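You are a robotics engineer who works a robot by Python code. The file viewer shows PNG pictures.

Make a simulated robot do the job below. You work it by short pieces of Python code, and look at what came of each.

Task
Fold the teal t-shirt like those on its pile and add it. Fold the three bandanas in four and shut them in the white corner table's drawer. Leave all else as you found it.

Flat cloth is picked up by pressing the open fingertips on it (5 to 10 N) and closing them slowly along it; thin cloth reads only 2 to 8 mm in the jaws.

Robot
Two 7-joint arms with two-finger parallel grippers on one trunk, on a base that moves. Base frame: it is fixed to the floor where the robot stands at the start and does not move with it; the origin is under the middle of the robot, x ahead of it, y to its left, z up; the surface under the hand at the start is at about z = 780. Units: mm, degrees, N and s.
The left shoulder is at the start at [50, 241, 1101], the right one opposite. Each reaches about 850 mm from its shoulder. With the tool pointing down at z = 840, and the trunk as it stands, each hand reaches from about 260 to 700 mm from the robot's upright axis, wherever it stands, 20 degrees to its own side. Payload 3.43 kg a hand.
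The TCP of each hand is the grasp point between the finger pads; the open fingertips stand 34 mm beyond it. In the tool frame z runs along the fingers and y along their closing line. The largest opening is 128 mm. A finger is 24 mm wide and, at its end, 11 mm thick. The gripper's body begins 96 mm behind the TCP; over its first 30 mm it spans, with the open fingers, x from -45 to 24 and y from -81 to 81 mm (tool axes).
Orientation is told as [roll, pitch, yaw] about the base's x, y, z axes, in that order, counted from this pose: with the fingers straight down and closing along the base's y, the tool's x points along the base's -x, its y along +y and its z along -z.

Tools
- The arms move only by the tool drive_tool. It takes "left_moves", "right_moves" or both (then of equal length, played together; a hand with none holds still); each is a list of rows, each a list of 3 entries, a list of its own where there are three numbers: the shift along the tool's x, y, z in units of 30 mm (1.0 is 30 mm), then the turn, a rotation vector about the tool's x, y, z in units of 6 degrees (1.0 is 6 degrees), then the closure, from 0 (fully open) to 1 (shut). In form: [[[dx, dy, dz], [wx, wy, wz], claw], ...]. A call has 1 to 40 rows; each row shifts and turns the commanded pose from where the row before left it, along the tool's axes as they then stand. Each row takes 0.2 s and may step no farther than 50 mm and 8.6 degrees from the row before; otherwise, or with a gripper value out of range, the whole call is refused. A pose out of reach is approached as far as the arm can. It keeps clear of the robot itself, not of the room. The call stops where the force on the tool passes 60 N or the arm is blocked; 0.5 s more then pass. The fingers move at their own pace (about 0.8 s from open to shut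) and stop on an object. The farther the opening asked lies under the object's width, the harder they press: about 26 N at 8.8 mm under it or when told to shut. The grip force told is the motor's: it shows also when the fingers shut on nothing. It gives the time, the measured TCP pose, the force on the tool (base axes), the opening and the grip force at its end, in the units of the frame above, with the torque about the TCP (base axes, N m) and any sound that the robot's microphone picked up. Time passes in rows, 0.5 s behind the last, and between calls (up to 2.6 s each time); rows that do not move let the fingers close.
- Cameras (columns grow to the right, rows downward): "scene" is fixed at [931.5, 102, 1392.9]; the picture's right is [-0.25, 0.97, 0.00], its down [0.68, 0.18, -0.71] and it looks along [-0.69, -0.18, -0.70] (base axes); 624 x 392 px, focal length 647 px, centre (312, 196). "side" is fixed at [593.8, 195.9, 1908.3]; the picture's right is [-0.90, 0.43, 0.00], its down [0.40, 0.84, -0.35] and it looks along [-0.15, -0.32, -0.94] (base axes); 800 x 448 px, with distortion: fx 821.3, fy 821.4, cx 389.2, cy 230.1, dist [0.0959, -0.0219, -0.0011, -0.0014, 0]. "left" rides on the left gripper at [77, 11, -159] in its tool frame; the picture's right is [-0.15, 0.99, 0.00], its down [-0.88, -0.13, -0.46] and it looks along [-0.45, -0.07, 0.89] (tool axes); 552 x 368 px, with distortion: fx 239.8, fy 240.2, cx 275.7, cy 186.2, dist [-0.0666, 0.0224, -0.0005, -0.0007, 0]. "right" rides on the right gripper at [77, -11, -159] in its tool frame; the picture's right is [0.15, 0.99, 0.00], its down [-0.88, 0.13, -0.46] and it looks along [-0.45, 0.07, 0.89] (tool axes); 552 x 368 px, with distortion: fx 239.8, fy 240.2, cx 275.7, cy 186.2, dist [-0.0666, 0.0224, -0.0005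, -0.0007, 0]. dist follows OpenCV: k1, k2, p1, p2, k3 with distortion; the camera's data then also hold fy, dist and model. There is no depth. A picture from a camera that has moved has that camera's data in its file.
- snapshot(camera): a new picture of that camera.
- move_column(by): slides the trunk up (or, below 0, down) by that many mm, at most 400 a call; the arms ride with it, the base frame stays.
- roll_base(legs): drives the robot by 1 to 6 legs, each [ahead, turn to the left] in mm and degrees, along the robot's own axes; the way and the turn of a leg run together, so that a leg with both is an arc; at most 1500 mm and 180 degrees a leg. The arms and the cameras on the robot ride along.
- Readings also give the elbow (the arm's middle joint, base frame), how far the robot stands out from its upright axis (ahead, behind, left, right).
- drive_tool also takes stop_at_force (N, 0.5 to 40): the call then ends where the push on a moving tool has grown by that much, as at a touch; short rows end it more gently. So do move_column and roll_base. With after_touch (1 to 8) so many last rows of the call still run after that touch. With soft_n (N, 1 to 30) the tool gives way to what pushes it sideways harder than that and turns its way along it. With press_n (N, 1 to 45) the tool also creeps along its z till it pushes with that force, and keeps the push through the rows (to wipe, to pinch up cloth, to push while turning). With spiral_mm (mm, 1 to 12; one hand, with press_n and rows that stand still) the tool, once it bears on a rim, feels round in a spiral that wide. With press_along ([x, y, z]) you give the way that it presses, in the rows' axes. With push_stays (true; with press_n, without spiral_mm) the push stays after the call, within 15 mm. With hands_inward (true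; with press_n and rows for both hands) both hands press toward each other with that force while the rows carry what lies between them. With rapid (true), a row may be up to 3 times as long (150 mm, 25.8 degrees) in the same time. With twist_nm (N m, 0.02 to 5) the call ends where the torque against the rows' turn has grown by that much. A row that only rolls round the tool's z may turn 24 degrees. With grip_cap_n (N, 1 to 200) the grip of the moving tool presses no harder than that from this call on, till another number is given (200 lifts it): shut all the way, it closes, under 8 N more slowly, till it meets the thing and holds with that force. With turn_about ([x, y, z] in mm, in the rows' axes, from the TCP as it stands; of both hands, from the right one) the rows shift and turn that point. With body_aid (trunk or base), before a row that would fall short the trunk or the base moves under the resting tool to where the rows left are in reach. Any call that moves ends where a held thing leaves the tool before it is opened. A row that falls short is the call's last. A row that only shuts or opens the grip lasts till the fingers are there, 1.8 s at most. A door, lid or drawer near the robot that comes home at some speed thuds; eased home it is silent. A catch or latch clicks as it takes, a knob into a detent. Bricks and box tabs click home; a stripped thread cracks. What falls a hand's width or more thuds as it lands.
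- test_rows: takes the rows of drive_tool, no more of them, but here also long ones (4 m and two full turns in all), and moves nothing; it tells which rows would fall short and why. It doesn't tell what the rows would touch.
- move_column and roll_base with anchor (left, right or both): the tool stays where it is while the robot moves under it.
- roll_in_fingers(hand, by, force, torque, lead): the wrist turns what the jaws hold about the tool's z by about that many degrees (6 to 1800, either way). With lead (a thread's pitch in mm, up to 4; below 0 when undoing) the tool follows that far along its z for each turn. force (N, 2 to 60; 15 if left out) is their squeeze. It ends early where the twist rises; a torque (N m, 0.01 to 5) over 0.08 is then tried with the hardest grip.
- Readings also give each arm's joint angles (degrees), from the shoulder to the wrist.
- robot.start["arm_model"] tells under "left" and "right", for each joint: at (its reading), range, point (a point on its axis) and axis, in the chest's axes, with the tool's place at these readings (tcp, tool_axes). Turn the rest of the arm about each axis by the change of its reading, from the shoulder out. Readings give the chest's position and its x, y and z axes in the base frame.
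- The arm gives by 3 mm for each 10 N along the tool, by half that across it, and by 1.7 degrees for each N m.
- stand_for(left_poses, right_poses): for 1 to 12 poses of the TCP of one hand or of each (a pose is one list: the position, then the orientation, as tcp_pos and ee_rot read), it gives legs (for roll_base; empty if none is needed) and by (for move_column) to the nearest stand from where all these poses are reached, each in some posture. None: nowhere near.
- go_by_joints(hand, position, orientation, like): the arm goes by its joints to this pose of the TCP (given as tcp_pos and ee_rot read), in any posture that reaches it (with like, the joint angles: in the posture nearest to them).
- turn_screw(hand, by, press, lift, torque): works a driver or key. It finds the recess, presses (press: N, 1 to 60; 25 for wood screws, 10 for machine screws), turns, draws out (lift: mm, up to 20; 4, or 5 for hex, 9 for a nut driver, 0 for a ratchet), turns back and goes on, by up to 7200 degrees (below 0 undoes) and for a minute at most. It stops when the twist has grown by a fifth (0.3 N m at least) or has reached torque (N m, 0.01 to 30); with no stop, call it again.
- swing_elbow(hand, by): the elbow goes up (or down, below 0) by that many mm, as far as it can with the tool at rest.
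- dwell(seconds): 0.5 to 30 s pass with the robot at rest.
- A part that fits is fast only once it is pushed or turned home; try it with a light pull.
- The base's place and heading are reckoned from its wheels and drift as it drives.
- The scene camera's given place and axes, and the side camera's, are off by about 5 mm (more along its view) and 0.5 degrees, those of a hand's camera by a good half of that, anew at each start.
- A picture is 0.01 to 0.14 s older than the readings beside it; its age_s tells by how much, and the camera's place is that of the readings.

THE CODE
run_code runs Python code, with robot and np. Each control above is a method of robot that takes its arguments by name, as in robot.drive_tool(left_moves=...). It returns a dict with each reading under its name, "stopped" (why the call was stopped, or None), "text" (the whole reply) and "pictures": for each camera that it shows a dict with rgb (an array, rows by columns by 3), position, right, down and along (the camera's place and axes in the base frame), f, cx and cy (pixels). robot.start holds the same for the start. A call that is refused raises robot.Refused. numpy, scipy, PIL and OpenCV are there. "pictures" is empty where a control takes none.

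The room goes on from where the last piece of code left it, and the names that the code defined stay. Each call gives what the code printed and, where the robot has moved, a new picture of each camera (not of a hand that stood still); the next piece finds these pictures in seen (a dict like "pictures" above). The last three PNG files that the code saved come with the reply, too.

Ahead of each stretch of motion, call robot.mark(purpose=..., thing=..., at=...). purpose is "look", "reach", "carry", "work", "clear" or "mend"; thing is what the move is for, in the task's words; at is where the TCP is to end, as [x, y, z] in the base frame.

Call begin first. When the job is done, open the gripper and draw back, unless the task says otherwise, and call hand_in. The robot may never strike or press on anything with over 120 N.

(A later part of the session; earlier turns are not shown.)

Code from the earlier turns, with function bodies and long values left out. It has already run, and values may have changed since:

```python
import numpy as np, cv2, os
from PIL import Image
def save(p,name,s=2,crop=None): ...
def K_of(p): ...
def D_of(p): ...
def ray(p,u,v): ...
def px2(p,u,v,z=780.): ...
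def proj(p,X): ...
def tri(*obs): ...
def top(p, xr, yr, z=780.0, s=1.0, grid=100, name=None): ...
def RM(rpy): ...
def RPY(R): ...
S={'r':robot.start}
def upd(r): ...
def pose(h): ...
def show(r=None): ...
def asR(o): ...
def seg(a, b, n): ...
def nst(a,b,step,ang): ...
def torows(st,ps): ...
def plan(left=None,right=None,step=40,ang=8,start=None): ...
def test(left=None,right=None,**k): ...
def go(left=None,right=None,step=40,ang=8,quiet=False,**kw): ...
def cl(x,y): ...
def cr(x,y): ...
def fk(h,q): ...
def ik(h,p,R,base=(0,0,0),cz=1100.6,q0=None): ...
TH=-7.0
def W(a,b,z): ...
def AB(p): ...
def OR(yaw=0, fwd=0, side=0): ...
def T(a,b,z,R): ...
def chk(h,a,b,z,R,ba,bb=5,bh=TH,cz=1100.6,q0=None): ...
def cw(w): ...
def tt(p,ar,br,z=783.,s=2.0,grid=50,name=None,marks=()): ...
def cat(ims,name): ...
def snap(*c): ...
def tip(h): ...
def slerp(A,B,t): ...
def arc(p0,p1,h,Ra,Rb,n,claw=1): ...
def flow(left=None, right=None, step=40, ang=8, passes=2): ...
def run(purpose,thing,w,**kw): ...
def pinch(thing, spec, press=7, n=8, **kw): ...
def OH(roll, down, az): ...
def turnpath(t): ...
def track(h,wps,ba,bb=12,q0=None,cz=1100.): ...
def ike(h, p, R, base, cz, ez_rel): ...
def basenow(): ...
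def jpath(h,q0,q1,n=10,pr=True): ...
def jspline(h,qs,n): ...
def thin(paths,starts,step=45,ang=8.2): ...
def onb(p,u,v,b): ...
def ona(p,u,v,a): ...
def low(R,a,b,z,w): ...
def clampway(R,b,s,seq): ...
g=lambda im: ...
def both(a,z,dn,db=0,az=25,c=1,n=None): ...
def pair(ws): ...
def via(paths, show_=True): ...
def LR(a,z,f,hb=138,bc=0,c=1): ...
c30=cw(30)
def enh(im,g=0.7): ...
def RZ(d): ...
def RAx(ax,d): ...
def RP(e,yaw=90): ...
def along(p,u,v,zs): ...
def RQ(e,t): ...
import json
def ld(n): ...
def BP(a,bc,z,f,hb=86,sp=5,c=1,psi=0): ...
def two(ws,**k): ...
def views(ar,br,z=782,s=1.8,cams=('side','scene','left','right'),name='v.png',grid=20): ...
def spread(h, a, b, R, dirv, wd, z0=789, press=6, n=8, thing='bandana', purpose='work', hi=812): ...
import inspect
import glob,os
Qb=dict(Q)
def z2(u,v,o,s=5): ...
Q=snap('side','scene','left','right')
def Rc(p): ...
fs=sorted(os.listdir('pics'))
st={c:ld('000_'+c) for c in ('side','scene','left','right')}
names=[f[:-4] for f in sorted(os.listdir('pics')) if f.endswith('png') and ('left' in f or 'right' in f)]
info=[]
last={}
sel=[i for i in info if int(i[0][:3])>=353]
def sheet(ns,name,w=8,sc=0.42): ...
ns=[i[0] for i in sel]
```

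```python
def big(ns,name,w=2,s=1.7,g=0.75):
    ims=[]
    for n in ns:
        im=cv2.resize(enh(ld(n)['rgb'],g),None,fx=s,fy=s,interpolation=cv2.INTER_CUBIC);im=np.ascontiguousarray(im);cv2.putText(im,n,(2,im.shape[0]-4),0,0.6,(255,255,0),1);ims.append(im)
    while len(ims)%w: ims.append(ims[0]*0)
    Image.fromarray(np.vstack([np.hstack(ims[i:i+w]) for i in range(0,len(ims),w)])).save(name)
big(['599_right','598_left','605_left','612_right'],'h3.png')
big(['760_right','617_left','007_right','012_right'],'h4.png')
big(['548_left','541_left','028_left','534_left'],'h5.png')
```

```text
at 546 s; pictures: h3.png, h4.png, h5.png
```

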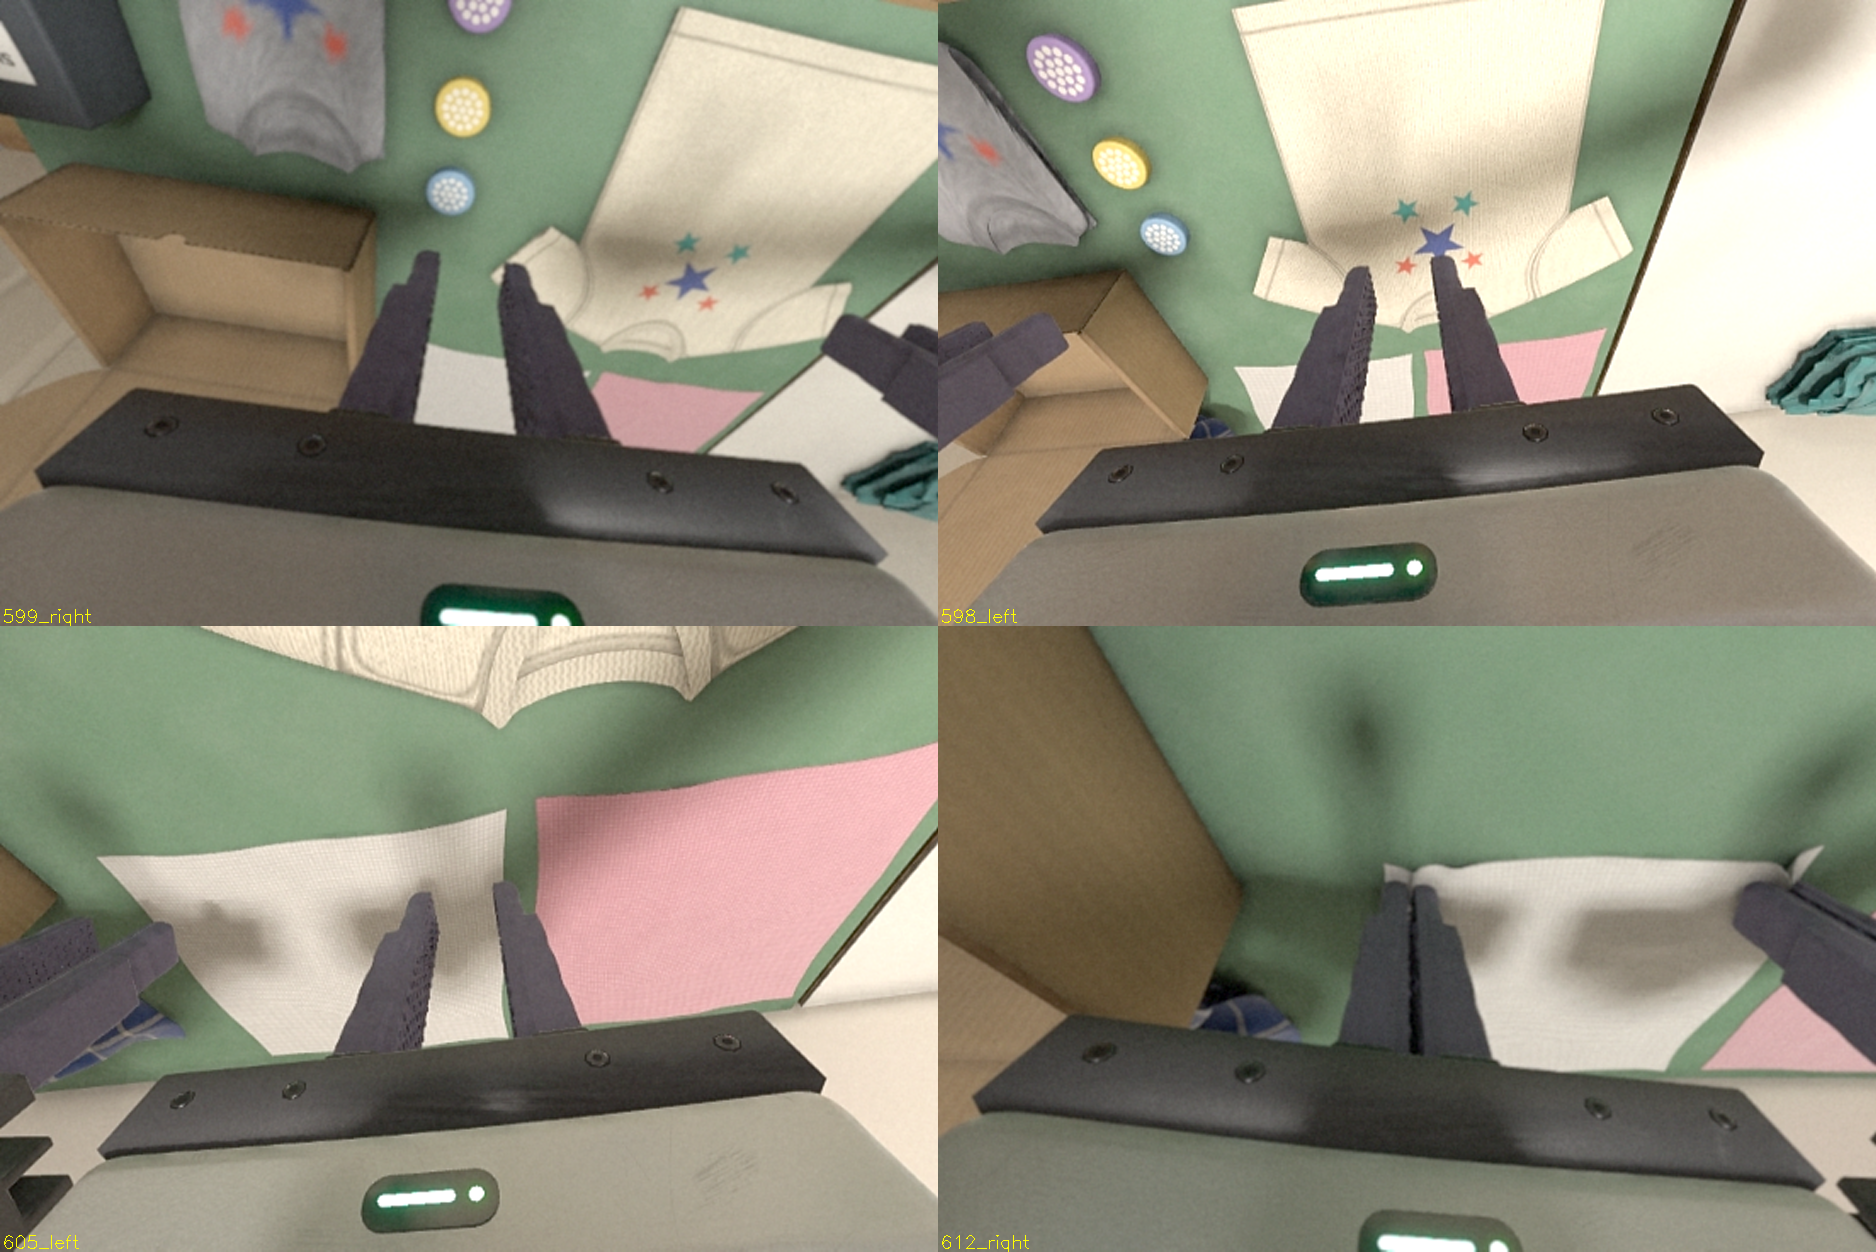

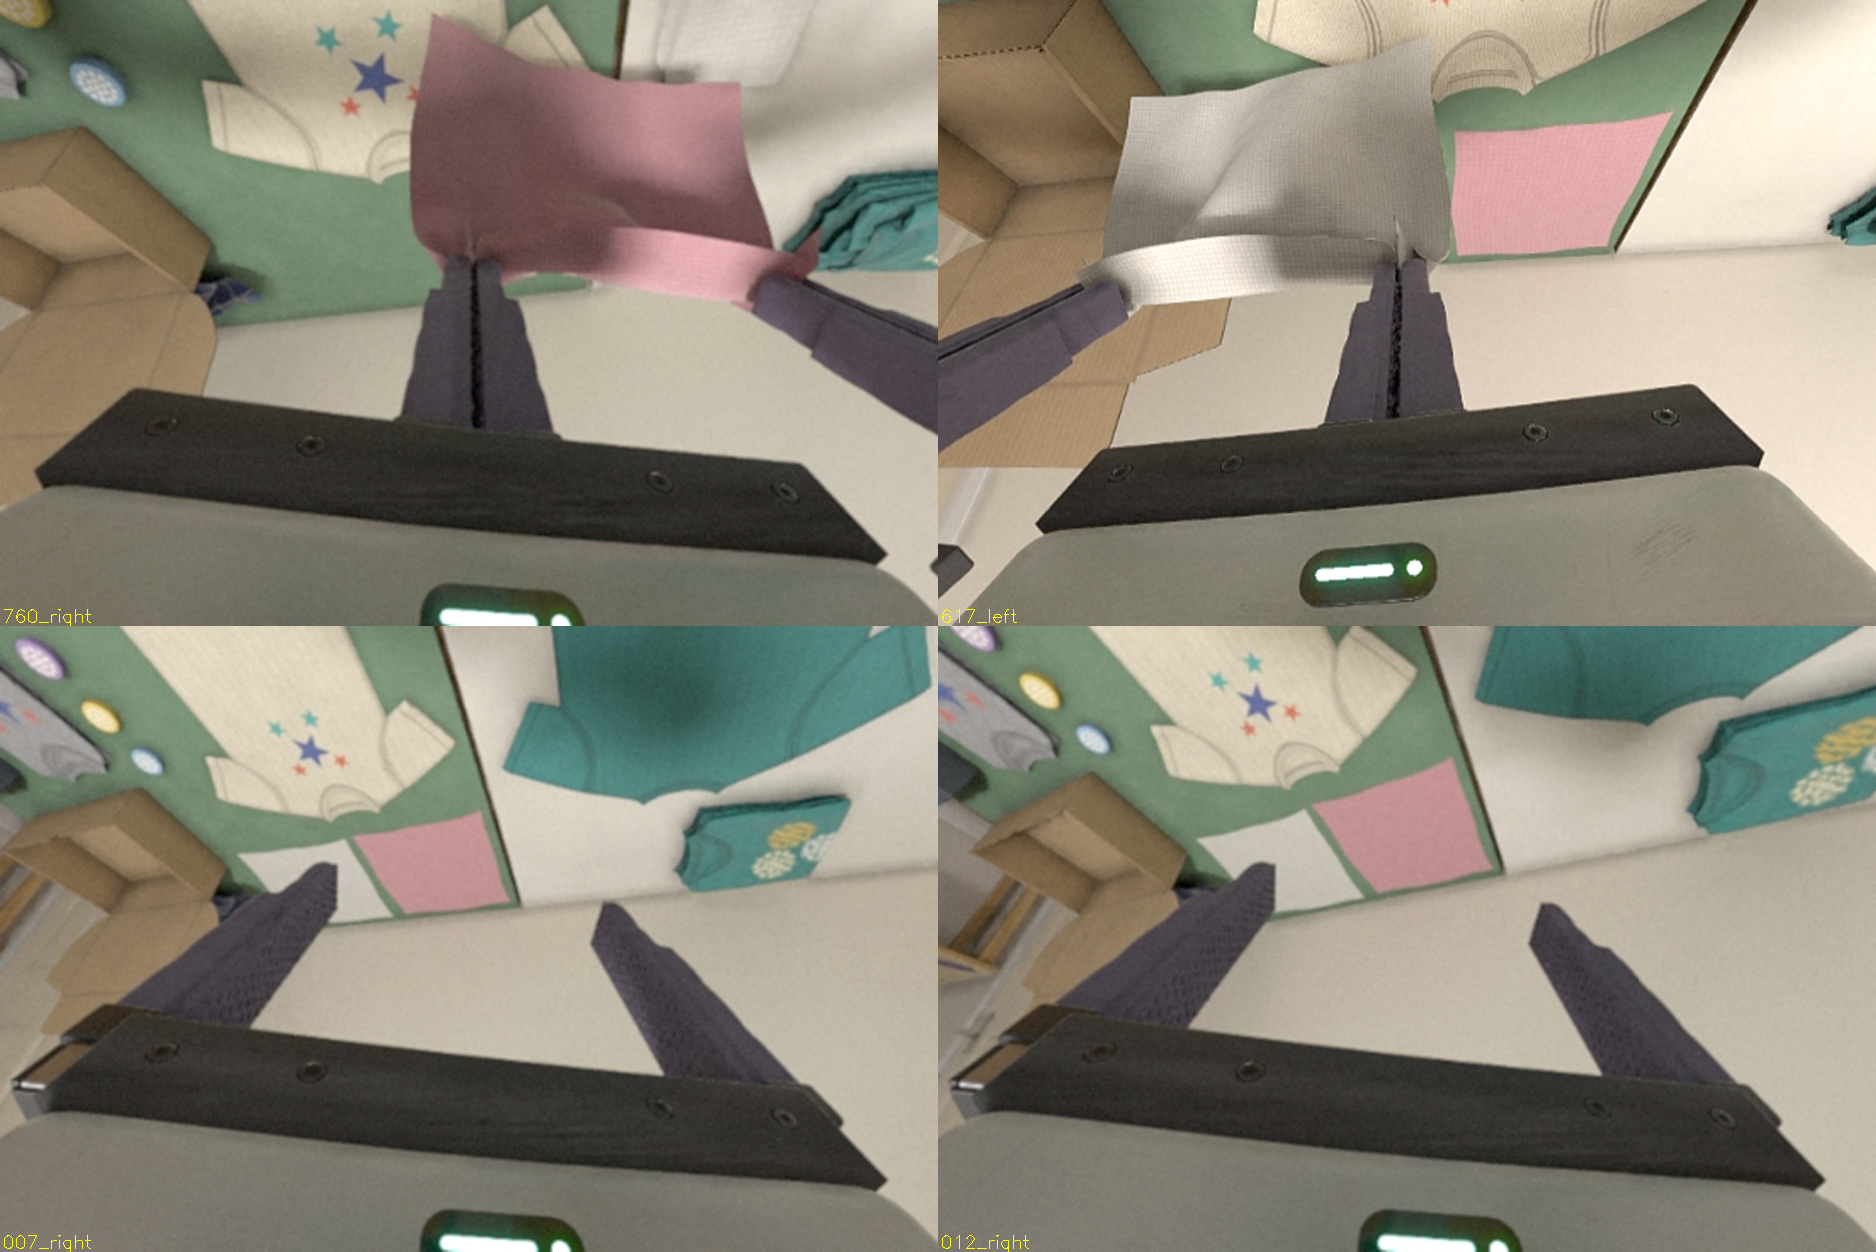

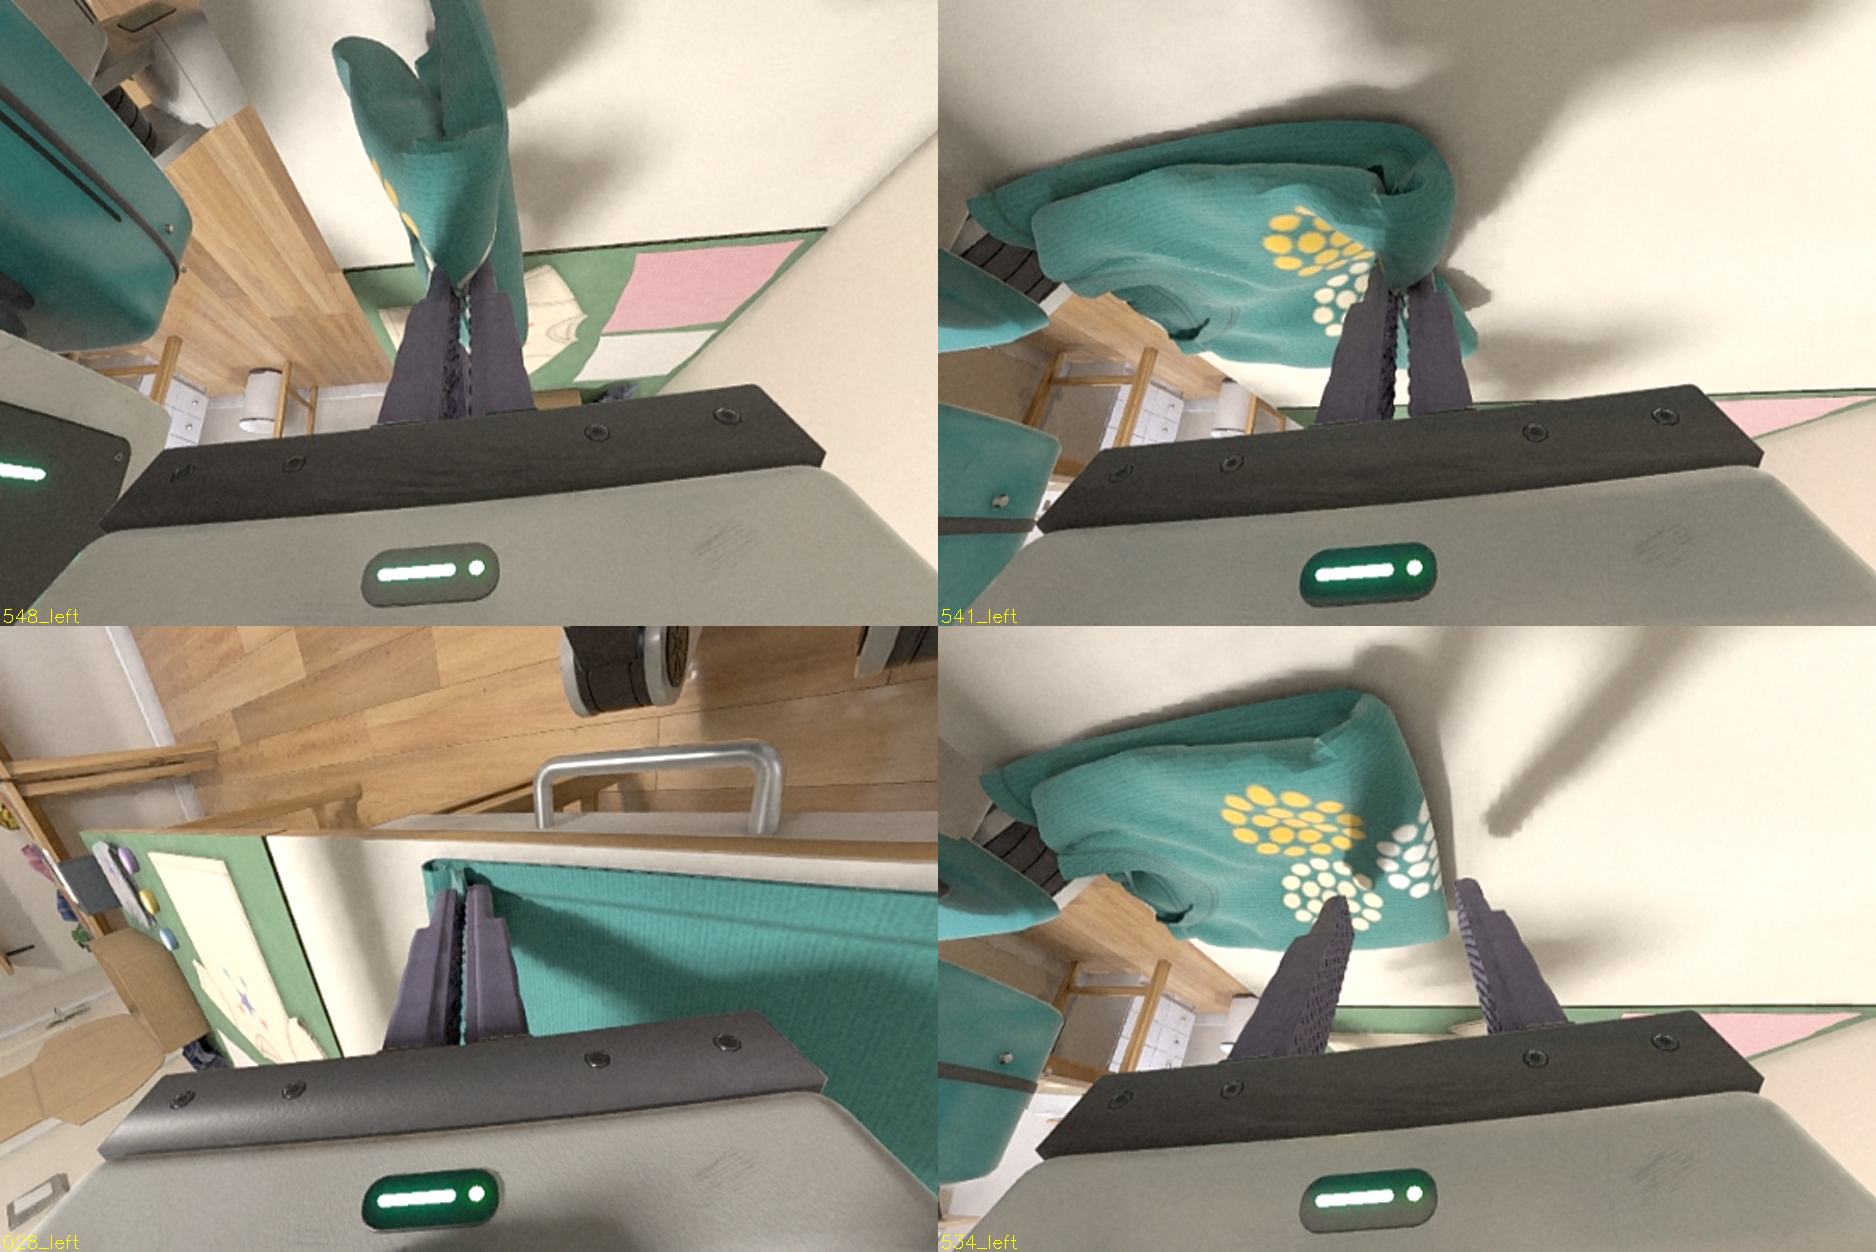

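```python
def BQ(a,b,z,f,psi,hb=105,c=None,sp=0): return BP(a,b,z,f,hb=hb,sp=sp,c=c30 if c is None else c,psi=psi)
ws=[BQ(-522,346,830,14,88,hb=92,c=1),BQ(-520,385,960,38,92,hb=110)]
r=run('look','third bandana',two(ws,step=28))
Q=snap('side','scene','left','right')
cat([cv2.resize(enh(Q[c]['rgb'],0.85),None,fx=1.7,fy=1.7,interpolation=cv2.INTER_CUBIC) for c in('left','right')],'s1.png')
```

```text
t 547.9 stopped: None base [-111.6, -8.2, 90.6] chest [-112.5, -7.8, 1101.8]
  left [-211.4, 384.4, 984.4] [-0.6, -38.1, 85.4] F [1.1, -0.8, 1.4] w 30.1 gf 0.1 q [96.2, 34.9, -78.3, 139.9, 66.9, -100.9, 95.3] el [-518.0, 302.0, 1135.0]
  right [7.3, 365.0, 984.1] [0.0, -38.0, 84.5] F [-0.2, -0.2, -0.7] w 30.1 gf 0.0 q [114.4, 33.9, -92.9, 142.9, 76.1, -96.1, 113.7] el [283.0, 290.0, 1212.0]
  > left joints allow a turn about the tool's z of: [280.0, -80.0]
  > right joints allow a turn about the tool's z of: [60.0, -290.0]
  > stops so far: 1
tips [-629.6  381.9  957.6] [-410.2  389.2  957.3]
at 548 s; pictures: scene, right, left, side, s1.png
```

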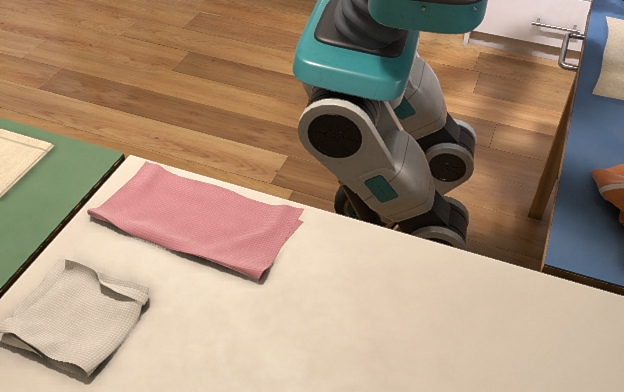

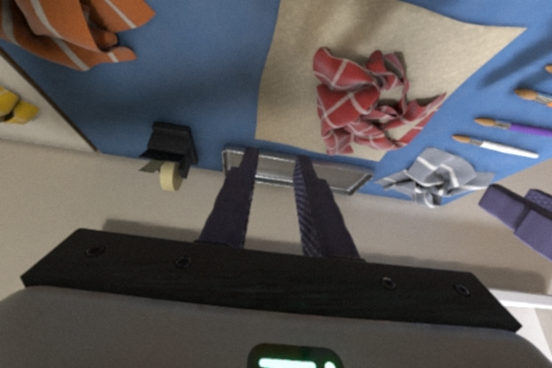

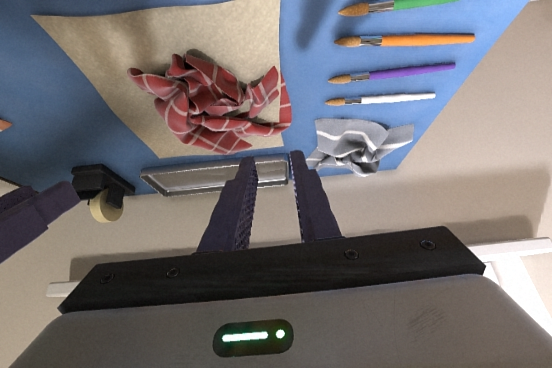

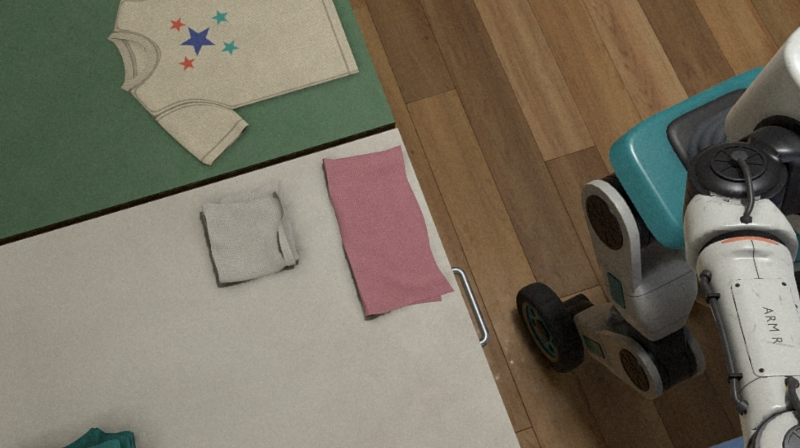

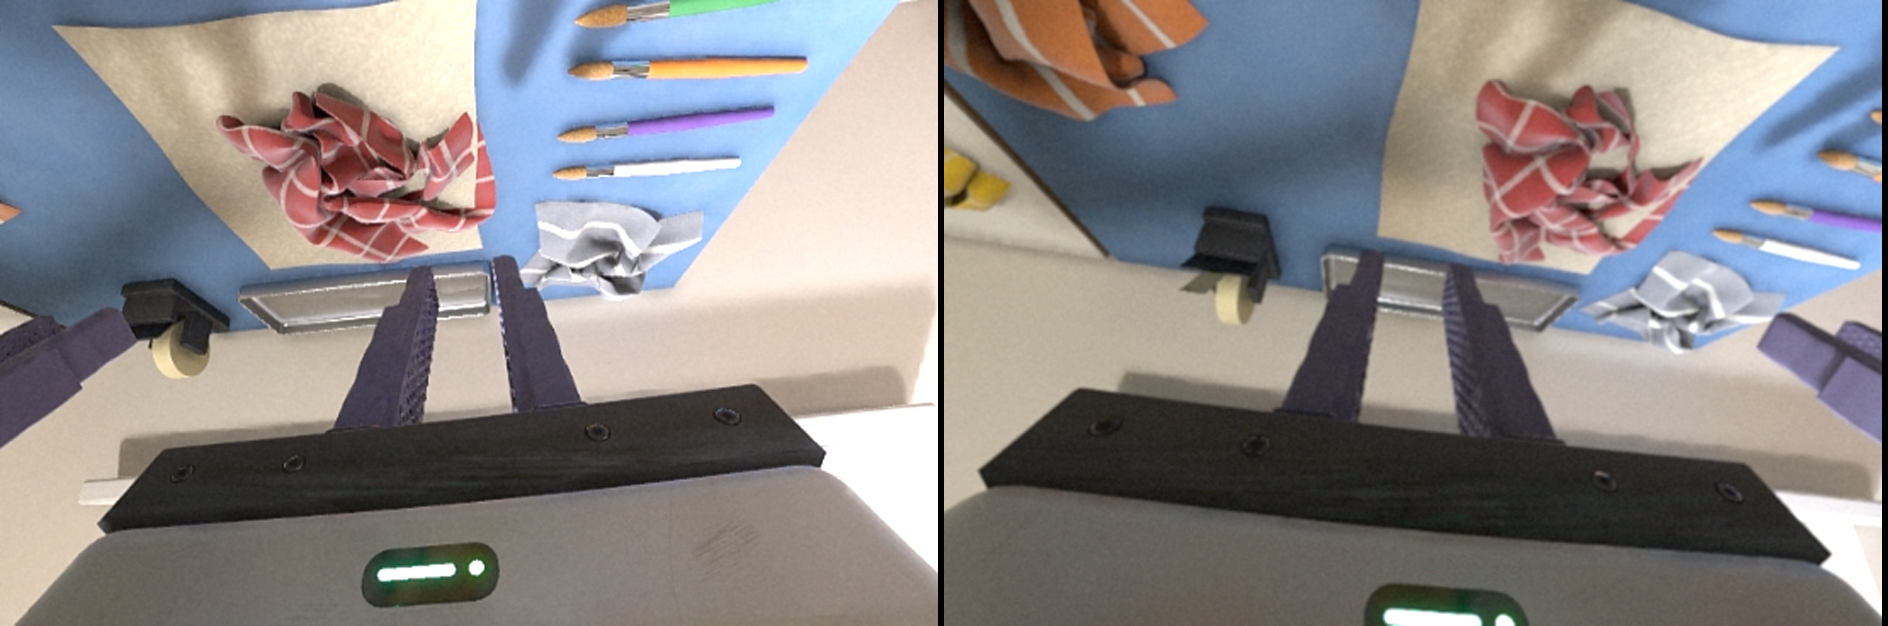

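```python
def ce(im,clip=4):
    lab=cv2.cvtColor(im,cv2.COLOR_RGB2LAB);lab[...,0]=cv2.createCLAHE(clip,(3,3)).apply(lab[...,0]);return cv2.cvtColor(lab,cv2.COLOR_LAB2RGB)
cat([ce(tt(ld(n),(-100,760),(-50,950),782,0.62,grid=100)) for n in ('005_left','007_left','012_left')],'s2.png')
big(['005_left','764_left','765_right','151_right'],'h3.png',g=1.3)
```

```text
at 548 s; pictures: s2.png, h3.png
```

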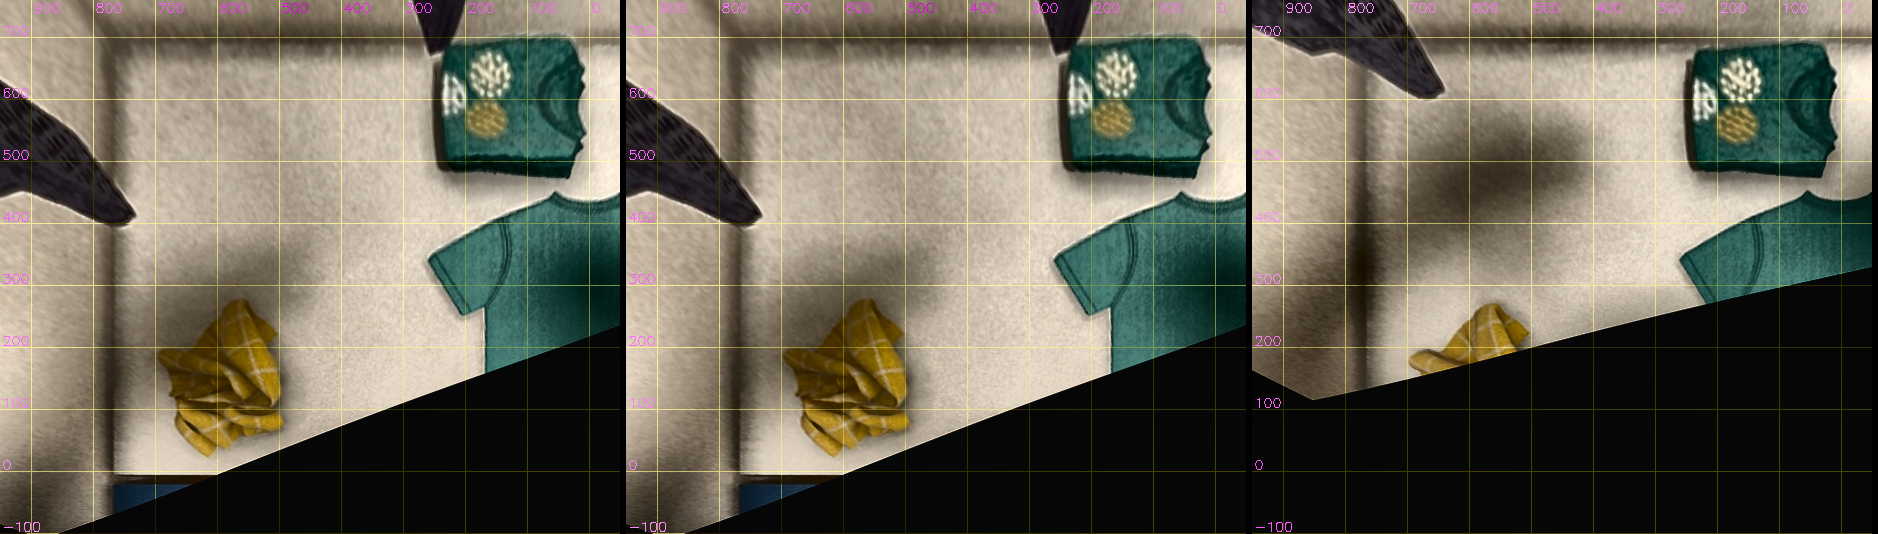

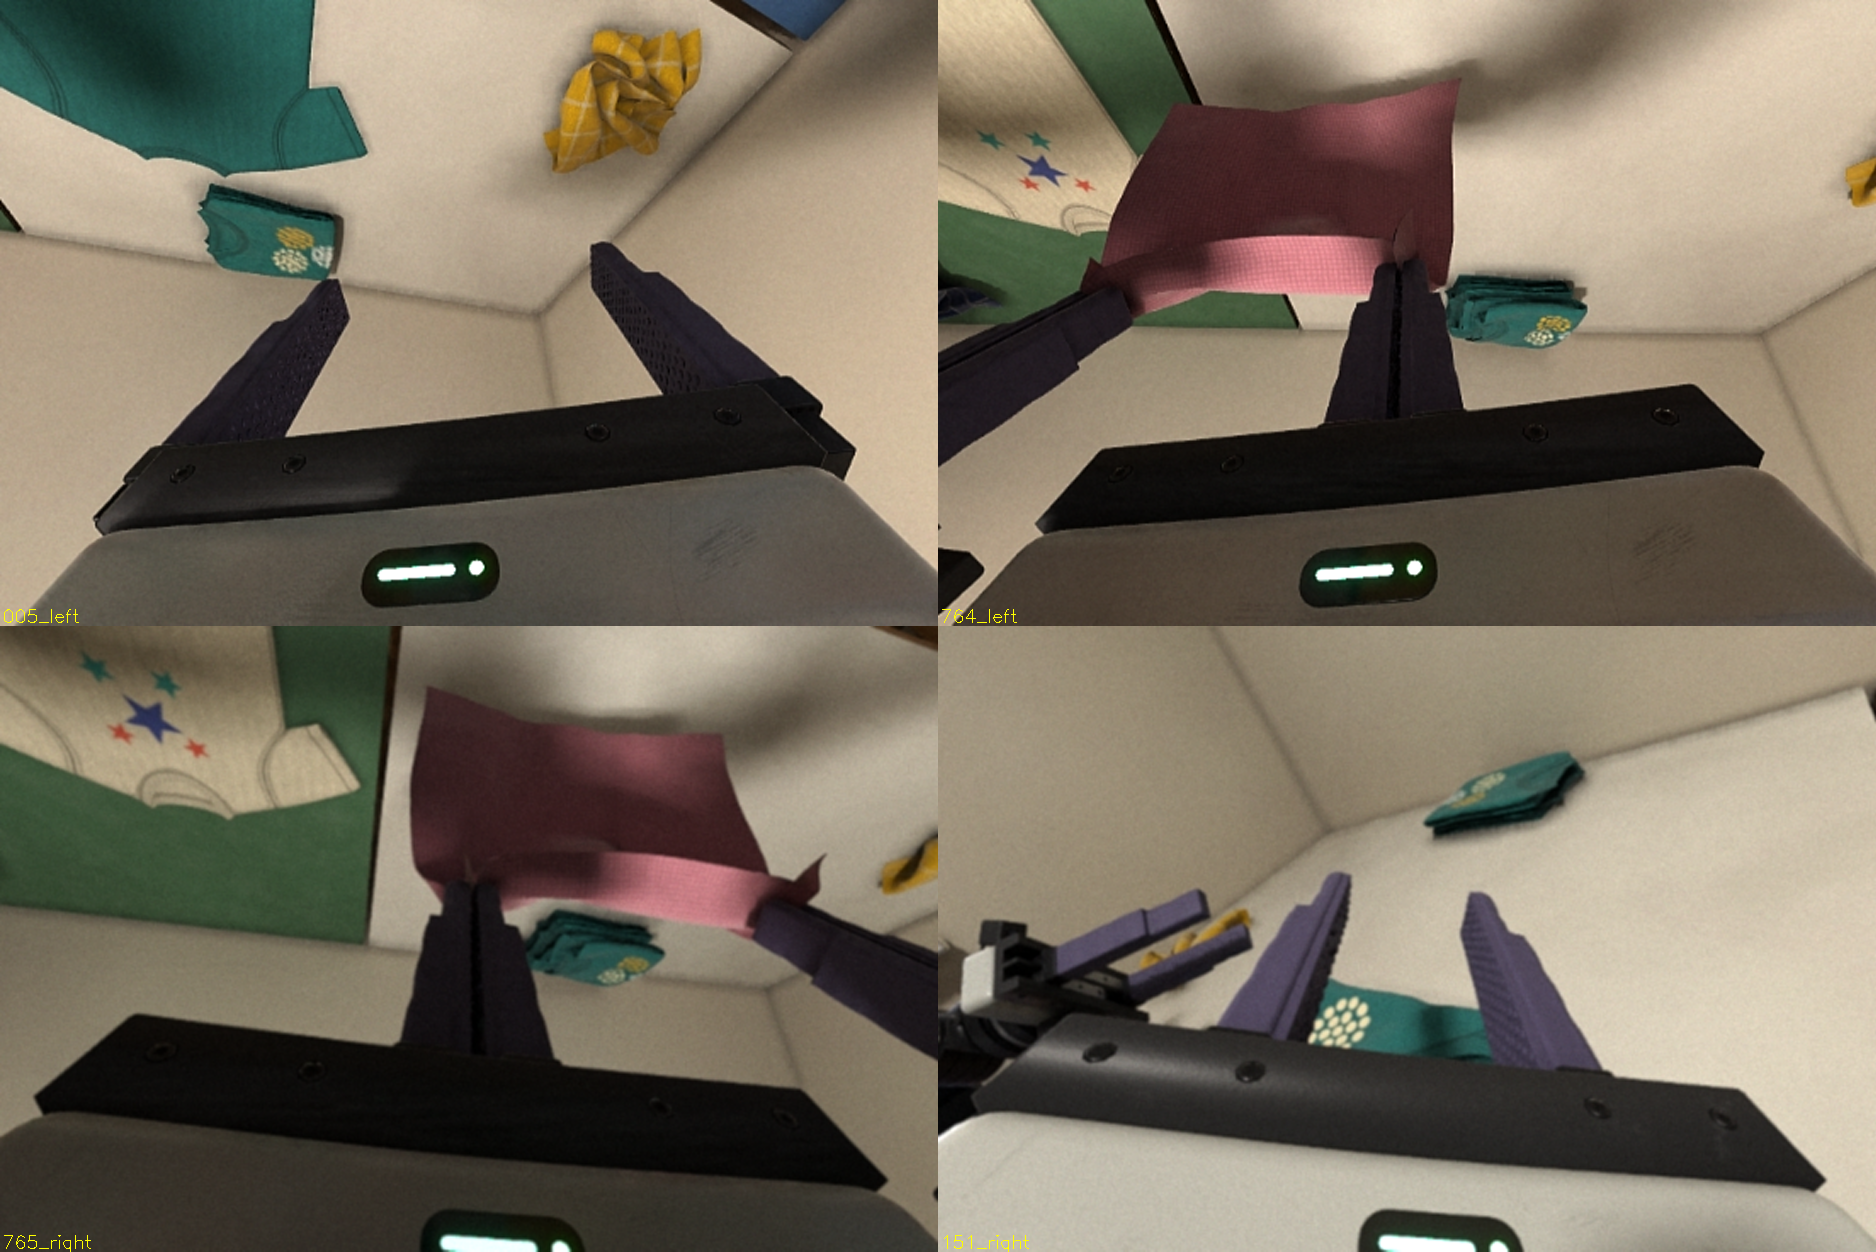

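```python
print(S['r']['trunk travel left (down, up)'])
am=robot.start['arm_model']['left'];print([j['range'] for j in am['joints']] if 'joints' in am else am)
def baseAB():
    bs,cz=basenow();p=AB(np.array([bs[0],bs[1],0]));return p[0],p[1],bs[2]-TH
def rel(x,y,z,yaw,f,side=0,c=0):
    a0,b0,h=baseAB();hr=np.radians(h);R=RZ(h+yaw)@OR(0,f,side)
    return (T(a0+x*np.cos(hr)-y*np.sin(hr),b0+x*np.sin(hr)+y*np.cos(hr),z,R),R,c)
for z_,x_,y_,f_,yw in ((1250,520,330,50,40),(1320,520,330,52,40),(1380,500,330,55,40),(1250,480,330,50,40)):
    w=flow(left=[rel(x_,y_,z_,yw,f_)],right=[rel(x_,-y_,z_,-yw,f_)],step=40)
    print(z_,x_,robot.test_rows(**plan(w['left'],w['right'],48,8.4))['text'][:500])
```

```text
[-273.0, 128.0]
{'at': [95.46, 42.01, -84.66, 111.93, -82.84, 96.77, -109.4], 'range': [[-66.0, 170.0], [-23.0, 147.0], [-147.0, 147.0], [2.0, 144.0], [-164.0, 164.0], [-115.0, 115.0], [-172.0, 172.0]], 'point': [[50.0, 176.7, 0.0], [50.0, 241.1, 0.0], [118.8, 303.4, 6.6], [292.4, 433.8, 25.0], [342.8, 350.8, 38.9], [410.3, 159.9, 63.0], [410.3, 159.8, 8.0]], 'axis': [[0.0, -1.0, 0.0], [-0.0951, 0.0, 0.9955], [-0.7396, -0.6693, -0.0707], [0.1567, -0.0692, -0.9852], [-0.3309, 0.9362, -0.1184], [0.9428, 0.3332, 0.0001], [-0.0002, 0.0004, 1.0]], 'slides': [False, False, False, False, False, False, False], 'tcp': [410.3, 159.8, -173.0], 'tool_axes': [[-1.0, -0.0012, -0.0002], [-0.0012, 1.0, -0.0004], [0.0002, -0.0004, -1.0]]}
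1250 520 every row is in reach
1320 520 every row is in reach
1380 500 every row is in reach
1250 480 every row is in reach
at 548 s; pictures: scene, side
```

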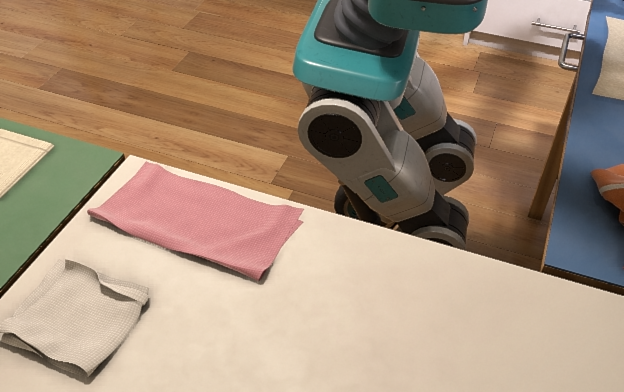

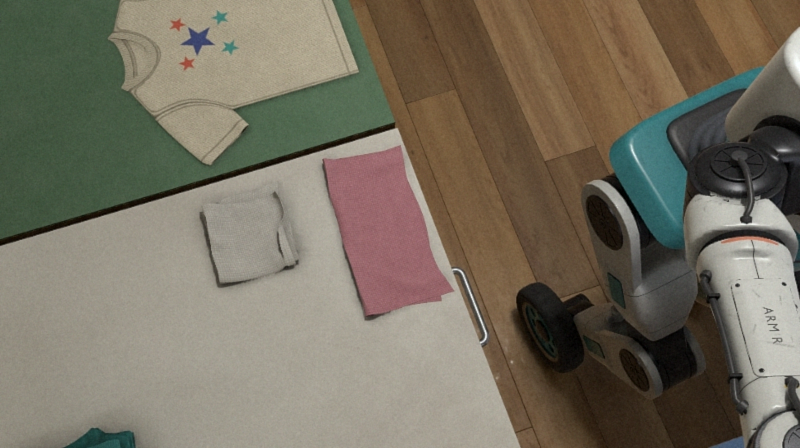

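```python
w=flow(left=[rel(440,290,1300,40,50)],right=[rel(440,-290,1300,-40,50)],step=42)
r=run('look','third bandana',w)
if r and not r['stopped']:
    Qa=snap('left','right')
    print(S['r']['stands out'])
    cat([cv2.resize(enh(Qa[c]['rgb'],0.9)[::-1,::-1],None,fx=1.7,fy=1.7,interpolation=cv2.INTER_CUBIC) for c in('left','right')],'s3.png')
```

```text
t 551.0 stopped: None base [-111.6, -8.3, 90.6] chest [-112.5, -7.8, 1101.3]
  left [-389.2, 410.1, 1321.1] [-0.1, -50.0, 130.4] F [0.0, 0.9, -0.1] w 127.7 gf 0.2 q [157.2, 34.5, -102.4, 94.0, 93.4, -115.0, 81.8] el [-514.0, 146.0, 1345.0]
  right [157.0, 416.8, 1320.9] [-0.1, -49.8, 50.8] F [0.6, -0.4, -0.5] w 128.0 gf 0.1 q [156.5, 34.3, -101.9, 93.5, 92.9, -115.2, 81.5] el [286.0, 156.0, 1345.0]
  > left joints allow a turn about the tool's z of: [250.0, -90.0]
  > right joints allow a turn about the tool's z of: [90.0, -250.0]
  > stops so far: 1
tips [-827.8  382.4 1299.2] [-253.5  459.9 1299. ]
[500.0, 280.0, 470.0, 470.0]
at 551 s; pictures: scene, right, left, side, s3.png
```

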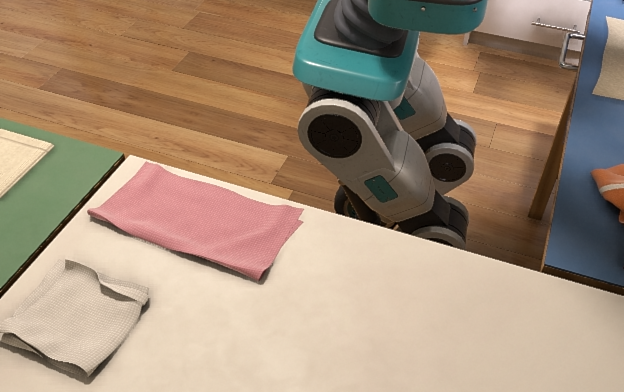

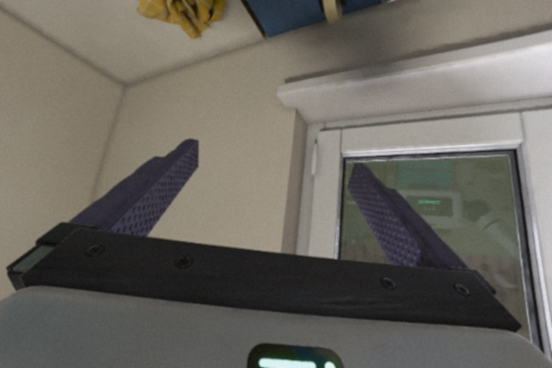

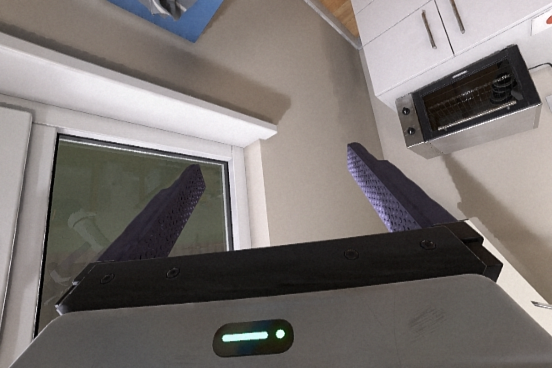

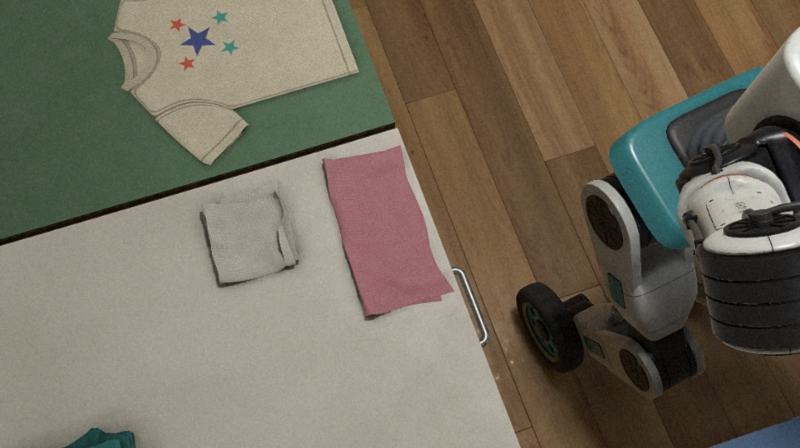

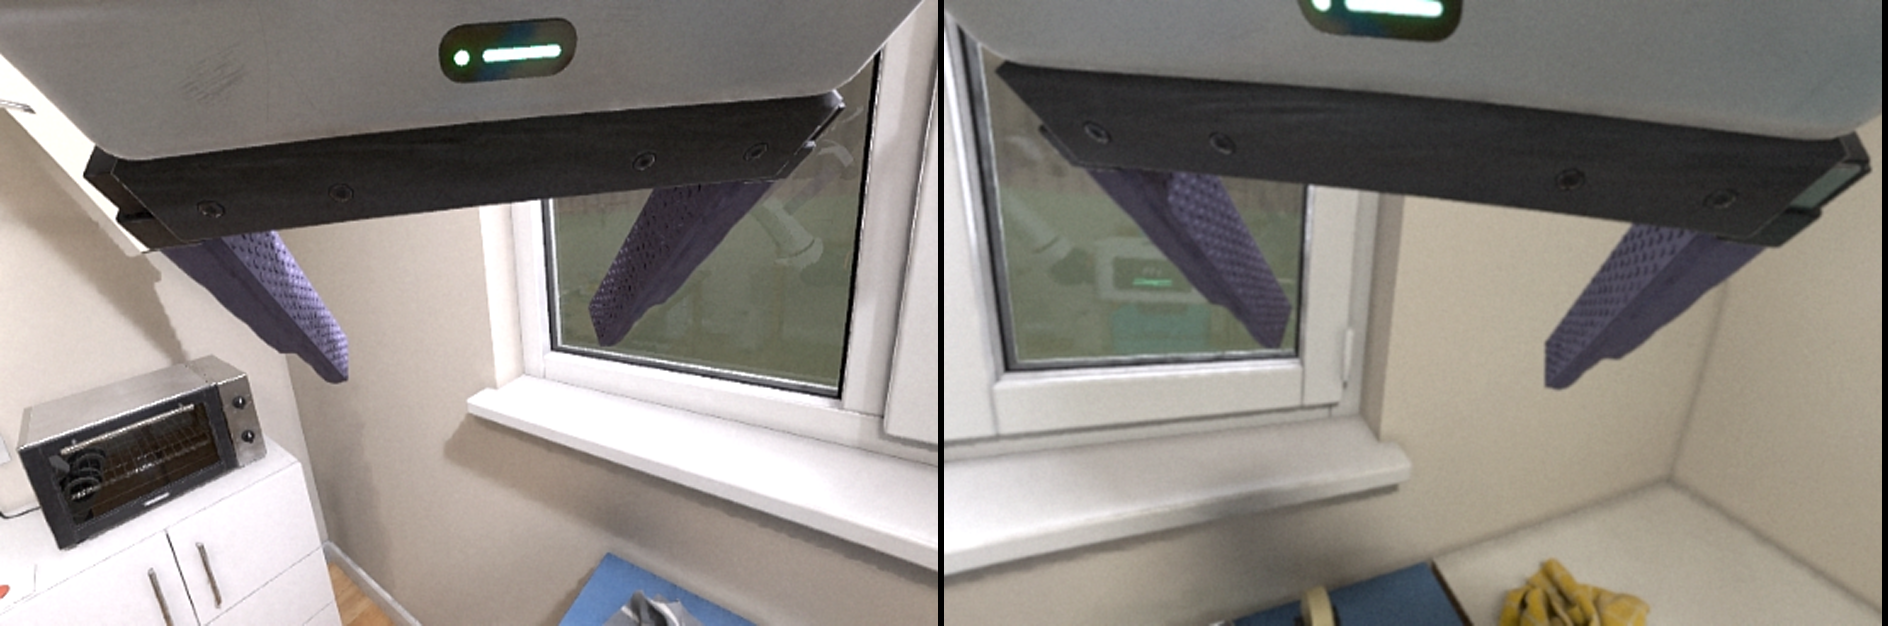

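```python
robot.mark(purpose='look',thing='third bandana',at=[float(v) for v in W(-980,-180,1320)])
r=upd(robot.roll_base(legs=[[-150,10],[0,108]]));show(r);print(baseAB())
Qa2=snap('left','right')
for c,n in(('left','s1.png'),('right','s2.png')): Image.fromarray(cv2.resize(enh(Qa2[c]['rgb'],0.9)[:260][::-1,::-1],None,fx=3.3,fy=3.3,interpolation=cv2.INTER_CUBIC)).save(n)
```

```text
t 556.8 stopped: None base [-100.4, -159.0, -151.4] chest [-98.2, -157.7, 1101.3]
  left [-334.6, -599.0, 1320.9] [0.0, -50.0, -111.1] F [1.4, -0.1, 0.3] w 127.7 gf 0.1 q [157.0, 34.2, -102.3, 93.9, 93.3, -115.3, 82.0] el [-44.0, -584.0, 1346.0]
  right [-598.9, -122.4, 1320.7] [-0.3, -49.8, 169.3] F [-0.6, 0.2, 0.2] w 128.0 gf 0.1 q [156.4, 34.2, -101.8, 93.5, 93.0, -115.5, 81.6] el [-431.0, 115.0, 1345.0]
  > stops so far: 1
(np.float64(-450.6531684337938), np.float64(-163.33830469483462), -144.4)
at 557 s; pictures: scene, right, left, side, s1.png, s2.png
```

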